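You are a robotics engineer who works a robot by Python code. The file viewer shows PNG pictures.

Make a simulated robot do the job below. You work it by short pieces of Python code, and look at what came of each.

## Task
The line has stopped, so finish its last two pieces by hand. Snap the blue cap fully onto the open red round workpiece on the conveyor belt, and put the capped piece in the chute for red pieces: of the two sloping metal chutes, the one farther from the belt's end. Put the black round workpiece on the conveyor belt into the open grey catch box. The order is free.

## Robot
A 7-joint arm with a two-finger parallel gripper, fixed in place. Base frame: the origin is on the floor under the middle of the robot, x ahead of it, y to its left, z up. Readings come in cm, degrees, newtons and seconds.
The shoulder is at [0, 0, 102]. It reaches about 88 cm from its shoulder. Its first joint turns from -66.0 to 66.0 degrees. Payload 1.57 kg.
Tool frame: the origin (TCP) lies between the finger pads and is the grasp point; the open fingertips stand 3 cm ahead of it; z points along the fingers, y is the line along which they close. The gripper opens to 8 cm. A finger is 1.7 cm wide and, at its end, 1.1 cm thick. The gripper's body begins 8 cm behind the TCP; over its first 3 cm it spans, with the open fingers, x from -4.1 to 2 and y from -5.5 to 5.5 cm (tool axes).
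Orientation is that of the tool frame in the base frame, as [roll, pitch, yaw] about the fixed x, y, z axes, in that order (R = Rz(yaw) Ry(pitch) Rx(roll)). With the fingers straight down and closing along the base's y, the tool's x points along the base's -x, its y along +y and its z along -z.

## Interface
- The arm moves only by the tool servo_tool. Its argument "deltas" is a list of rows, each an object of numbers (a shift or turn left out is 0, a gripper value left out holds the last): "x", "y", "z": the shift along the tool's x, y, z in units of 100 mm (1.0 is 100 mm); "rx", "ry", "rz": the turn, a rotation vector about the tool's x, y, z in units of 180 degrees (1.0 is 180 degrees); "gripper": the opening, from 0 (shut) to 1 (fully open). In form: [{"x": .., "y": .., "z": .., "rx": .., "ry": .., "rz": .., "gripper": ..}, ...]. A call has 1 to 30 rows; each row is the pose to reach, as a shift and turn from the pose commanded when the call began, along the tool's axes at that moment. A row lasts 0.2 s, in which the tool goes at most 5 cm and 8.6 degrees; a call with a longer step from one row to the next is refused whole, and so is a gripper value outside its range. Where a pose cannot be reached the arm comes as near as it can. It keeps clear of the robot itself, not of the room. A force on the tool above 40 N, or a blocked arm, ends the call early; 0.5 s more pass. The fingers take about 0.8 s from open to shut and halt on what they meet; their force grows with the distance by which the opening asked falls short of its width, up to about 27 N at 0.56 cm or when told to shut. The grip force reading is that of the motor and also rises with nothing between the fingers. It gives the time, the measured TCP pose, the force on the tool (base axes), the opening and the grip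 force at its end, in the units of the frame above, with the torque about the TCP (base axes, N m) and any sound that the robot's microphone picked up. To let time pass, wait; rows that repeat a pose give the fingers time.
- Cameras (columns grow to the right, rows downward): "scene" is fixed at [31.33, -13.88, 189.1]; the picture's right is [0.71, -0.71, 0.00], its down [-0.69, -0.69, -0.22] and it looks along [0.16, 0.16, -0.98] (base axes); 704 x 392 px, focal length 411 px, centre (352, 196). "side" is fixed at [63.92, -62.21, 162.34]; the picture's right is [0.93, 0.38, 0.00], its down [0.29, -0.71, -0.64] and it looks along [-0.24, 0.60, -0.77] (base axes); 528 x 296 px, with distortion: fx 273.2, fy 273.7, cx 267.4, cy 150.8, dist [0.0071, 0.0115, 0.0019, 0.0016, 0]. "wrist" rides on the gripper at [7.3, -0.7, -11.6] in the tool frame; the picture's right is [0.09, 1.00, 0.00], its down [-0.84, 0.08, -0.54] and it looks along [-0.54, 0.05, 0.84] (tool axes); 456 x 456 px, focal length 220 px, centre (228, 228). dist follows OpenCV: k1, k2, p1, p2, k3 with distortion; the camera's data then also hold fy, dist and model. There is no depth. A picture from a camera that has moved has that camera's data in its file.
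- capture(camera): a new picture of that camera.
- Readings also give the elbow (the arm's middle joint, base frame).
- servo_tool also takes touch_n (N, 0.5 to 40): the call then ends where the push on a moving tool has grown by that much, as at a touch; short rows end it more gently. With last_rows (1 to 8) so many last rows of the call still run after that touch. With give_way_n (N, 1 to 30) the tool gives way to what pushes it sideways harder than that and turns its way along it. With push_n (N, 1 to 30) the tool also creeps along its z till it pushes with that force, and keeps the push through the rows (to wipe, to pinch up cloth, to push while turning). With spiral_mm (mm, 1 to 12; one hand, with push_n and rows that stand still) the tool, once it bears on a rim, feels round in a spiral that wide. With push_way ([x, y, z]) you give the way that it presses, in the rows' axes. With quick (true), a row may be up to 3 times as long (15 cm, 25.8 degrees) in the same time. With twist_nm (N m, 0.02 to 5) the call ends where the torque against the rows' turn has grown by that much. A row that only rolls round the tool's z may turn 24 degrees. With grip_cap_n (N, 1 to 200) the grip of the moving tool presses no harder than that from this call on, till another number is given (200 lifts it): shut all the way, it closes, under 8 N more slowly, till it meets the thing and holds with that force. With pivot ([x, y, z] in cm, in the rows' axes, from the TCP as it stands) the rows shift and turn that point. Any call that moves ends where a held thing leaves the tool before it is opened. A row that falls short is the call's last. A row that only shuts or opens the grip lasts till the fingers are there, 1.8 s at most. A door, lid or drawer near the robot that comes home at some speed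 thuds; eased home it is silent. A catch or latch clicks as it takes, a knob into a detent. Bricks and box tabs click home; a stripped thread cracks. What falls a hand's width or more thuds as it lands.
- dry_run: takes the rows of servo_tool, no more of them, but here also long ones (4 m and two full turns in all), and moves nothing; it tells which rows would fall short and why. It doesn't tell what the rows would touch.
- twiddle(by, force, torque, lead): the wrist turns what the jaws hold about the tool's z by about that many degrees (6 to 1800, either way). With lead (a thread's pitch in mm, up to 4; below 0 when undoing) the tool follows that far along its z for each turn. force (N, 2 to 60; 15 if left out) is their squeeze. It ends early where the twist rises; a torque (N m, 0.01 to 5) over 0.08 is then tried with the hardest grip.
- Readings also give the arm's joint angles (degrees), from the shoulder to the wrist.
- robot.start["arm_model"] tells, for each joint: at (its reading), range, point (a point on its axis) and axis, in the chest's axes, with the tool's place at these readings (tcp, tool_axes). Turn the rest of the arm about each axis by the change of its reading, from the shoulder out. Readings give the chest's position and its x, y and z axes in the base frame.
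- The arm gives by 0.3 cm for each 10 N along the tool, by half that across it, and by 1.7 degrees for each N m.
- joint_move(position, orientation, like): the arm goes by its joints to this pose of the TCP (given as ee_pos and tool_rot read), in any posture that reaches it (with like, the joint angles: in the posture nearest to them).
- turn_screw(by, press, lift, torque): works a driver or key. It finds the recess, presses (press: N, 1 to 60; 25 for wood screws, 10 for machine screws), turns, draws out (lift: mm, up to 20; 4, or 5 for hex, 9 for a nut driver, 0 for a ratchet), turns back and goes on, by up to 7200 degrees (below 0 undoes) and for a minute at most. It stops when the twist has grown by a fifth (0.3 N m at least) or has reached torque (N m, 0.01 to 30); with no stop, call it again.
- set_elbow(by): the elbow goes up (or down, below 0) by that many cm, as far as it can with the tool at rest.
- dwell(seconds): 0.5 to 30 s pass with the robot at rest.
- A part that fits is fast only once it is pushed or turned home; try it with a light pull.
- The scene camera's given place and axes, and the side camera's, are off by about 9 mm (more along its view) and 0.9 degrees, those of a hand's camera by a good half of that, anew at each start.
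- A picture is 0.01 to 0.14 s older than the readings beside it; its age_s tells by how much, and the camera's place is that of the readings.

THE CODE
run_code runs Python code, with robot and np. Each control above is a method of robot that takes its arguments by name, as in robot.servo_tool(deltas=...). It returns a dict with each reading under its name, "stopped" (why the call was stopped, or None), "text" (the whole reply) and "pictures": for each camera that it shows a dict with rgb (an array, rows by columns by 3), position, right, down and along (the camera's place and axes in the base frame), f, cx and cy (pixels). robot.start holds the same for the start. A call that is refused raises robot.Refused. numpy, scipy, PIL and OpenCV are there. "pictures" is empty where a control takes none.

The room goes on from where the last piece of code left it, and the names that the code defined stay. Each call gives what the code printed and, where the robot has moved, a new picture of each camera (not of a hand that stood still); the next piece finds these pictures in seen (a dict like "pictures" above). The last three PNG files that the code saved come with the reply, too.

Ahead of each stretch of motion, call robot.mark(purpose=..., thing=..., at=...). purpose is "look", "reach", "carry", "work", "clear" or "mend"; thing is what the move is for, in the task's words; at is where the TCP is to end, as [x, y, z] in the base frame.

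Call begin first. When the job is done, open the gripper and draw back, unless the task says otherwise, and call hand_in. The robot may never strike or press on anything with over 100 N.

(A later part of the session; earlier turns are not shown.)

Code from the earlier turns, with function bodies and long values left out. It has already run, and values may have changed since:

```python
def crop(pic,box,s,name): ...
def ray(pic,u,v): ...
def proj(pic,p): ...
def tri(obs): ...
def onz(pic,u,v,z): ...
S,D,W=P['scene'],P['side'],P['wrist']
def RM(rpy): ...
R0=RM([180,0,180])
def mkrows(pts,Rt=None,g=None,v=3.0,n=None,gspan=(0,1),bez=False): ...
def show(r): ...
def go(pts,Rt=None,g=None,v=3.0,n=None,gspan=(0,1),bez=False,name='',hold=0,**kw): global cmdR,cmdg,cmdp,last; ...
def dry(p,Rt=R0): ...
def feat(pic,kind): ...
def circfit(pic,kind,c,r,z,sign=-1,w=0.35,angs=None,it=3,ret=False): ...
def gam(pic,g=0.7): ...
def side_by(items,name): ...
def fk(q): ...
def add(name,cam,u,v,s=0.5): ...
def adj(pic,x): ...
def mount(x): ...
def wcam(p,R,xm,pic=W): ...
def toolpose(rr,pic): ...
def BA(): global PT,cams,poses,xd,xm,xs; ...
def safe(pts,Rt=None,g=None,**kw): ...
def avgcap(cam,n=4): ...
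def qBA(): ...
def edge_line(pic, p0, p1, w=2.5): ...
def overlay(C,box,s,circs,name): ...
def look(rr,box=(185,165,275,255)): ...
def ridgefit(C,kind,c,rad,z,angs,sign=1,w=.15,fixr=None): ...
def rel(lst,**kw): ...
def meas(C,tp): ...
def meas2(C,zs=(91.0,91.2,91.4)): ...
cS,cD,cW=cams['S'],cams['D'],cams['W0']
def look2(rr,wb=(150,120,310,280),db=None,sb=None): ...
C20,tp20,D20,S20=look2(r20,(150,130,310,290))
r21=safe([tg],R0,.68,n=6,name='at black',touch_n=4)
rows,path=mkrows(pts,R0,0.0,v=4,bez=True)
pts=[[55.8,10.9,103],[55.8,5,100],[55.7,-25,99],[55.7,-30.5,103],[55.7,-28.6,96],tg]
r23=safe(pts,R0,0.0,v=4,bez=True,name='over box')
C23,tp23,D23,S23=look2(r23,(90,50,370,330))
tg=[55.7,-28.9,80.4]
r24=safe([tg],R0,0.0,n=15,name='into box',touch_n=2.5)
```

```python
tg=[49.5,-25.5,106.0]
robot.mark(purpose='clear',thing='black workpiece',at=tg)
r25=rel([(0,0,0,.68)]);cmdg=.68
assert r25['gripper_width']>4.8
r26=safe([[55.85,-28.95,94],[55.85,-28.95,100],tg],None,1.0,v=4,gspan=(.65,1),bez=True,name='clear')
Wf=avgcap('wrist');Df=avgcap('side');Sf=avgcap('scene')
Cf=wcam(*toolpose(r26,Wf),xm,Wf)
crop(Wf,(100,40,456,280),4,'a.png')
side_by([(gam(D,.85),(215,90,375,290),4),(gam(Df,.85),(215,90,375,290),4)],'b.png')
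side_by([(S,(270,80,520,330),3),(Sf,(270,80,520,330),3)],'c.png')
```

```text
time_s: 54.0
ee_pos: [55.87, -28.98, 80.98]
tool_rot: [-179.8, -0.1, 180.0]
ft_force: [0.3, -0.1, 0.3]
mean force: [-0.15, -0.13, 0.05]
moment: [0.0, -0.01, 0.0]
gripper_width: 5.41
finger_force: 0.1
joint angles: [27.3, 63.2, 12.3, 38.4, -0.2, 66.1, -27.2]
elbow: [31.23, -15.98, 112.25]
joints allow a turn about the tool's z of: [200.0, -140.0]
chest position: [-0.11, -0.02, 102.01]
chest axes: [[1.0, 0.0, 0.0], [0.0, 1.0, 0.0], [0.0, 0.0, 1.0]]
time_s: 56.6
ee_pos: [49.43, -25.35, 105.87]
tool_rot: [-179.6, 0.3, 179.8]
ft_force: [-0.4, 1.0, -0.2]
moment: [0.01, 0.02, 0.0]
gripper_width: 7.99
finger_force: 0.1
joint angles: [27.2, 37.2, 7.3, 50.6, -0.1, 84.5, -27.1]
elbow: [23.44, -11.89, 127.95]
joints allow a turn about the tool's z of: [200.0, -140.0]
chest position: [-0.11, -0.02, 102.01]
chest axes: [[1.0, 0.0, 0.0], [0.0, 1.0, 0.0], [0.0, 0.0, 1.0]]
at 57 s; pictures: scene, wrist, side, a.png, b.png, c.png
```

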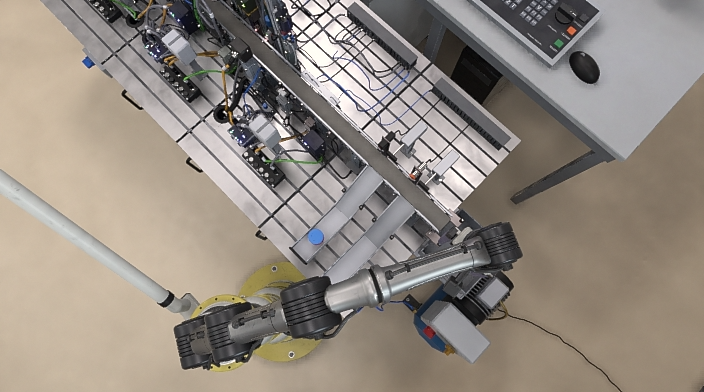

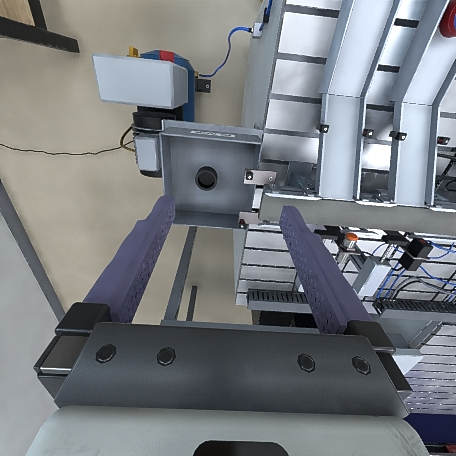

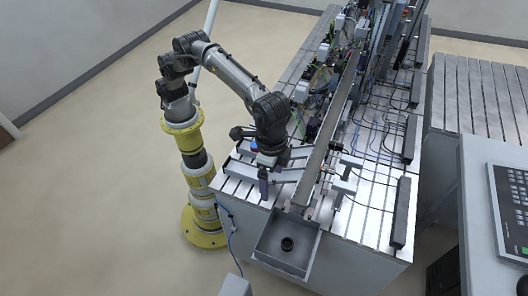

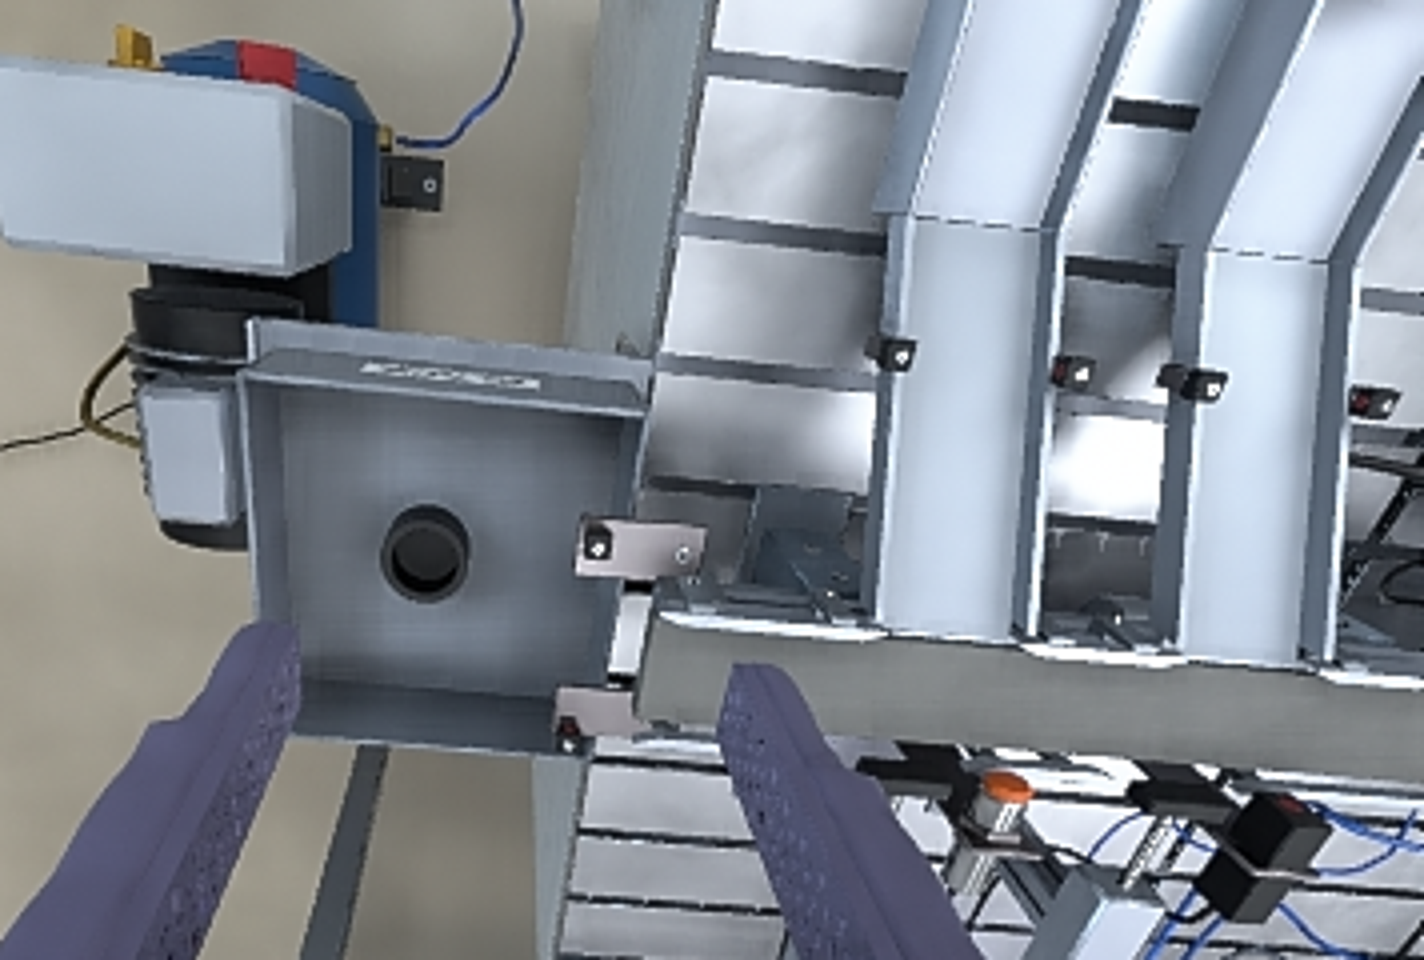

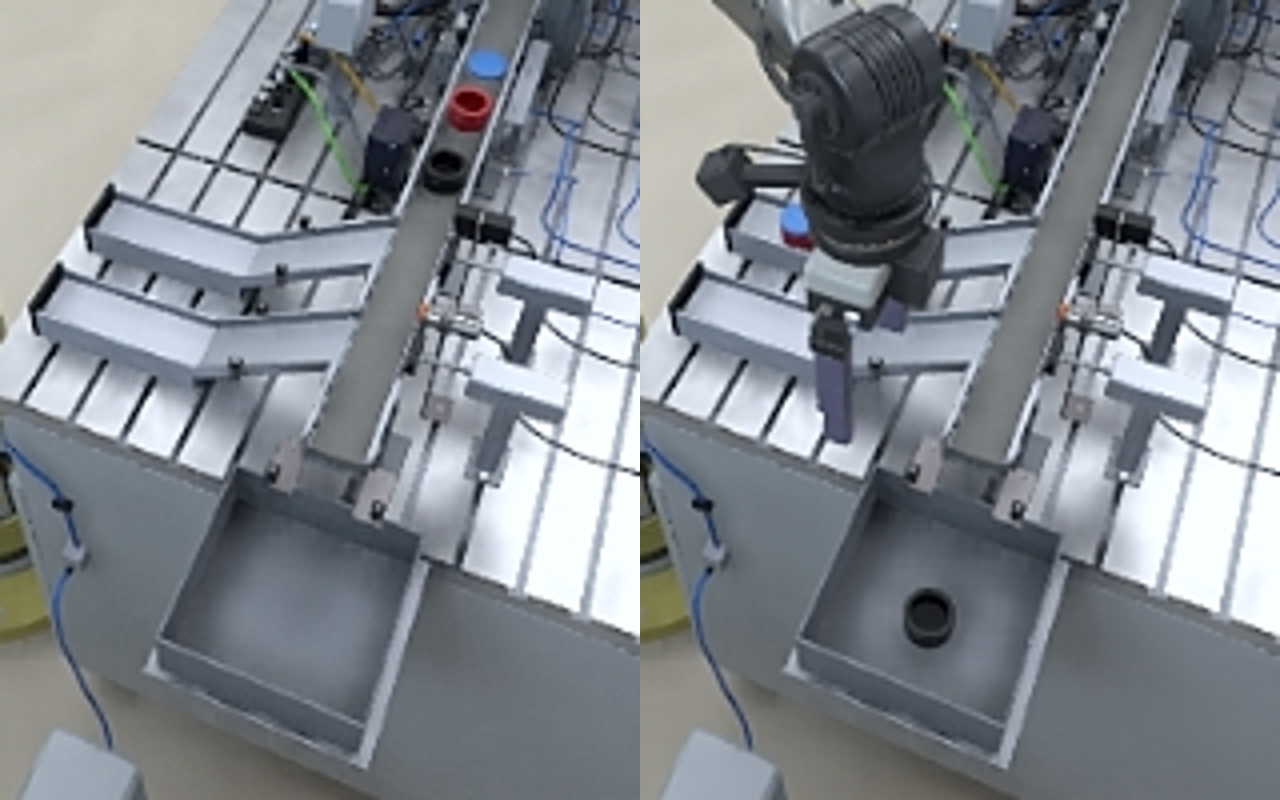

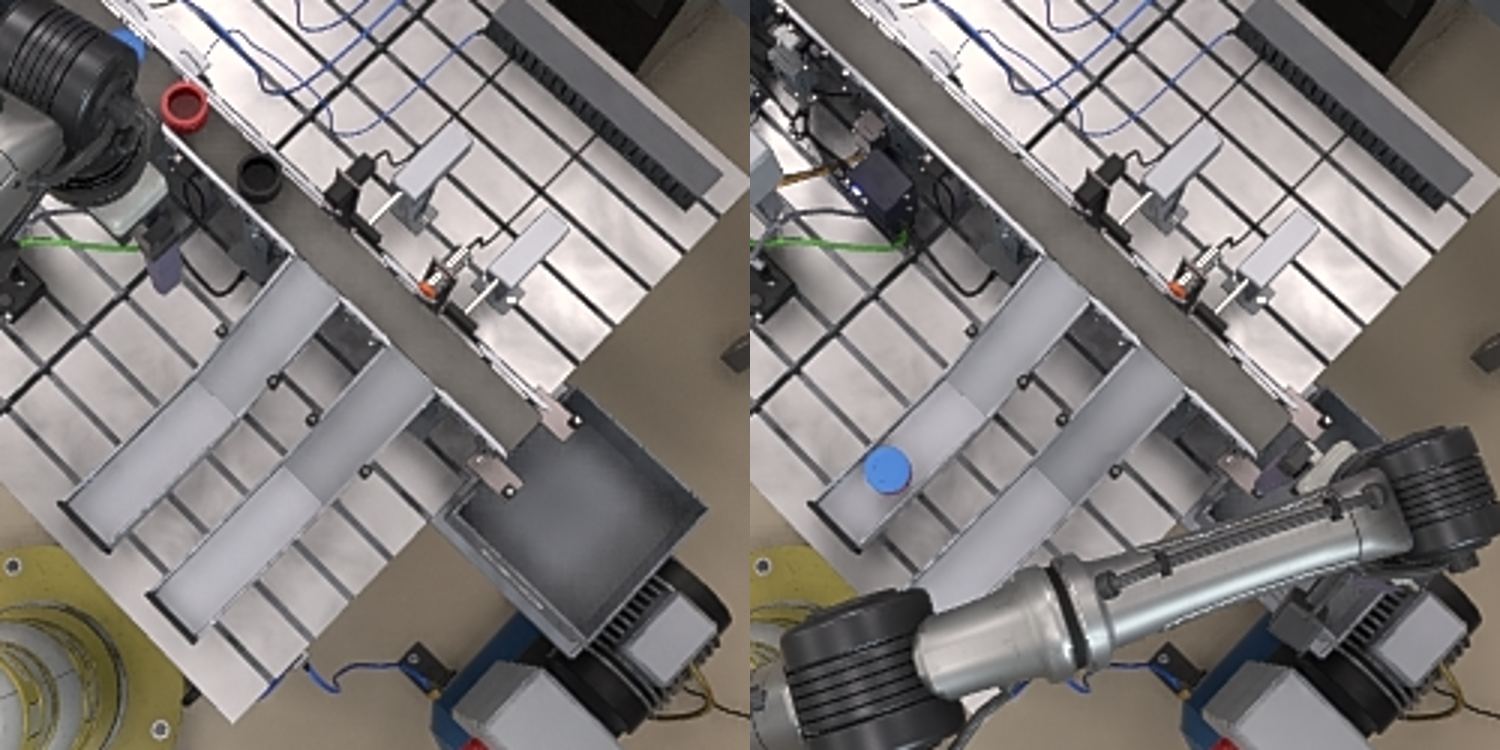

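Request:
hand_in()

```text
Handed in.
```

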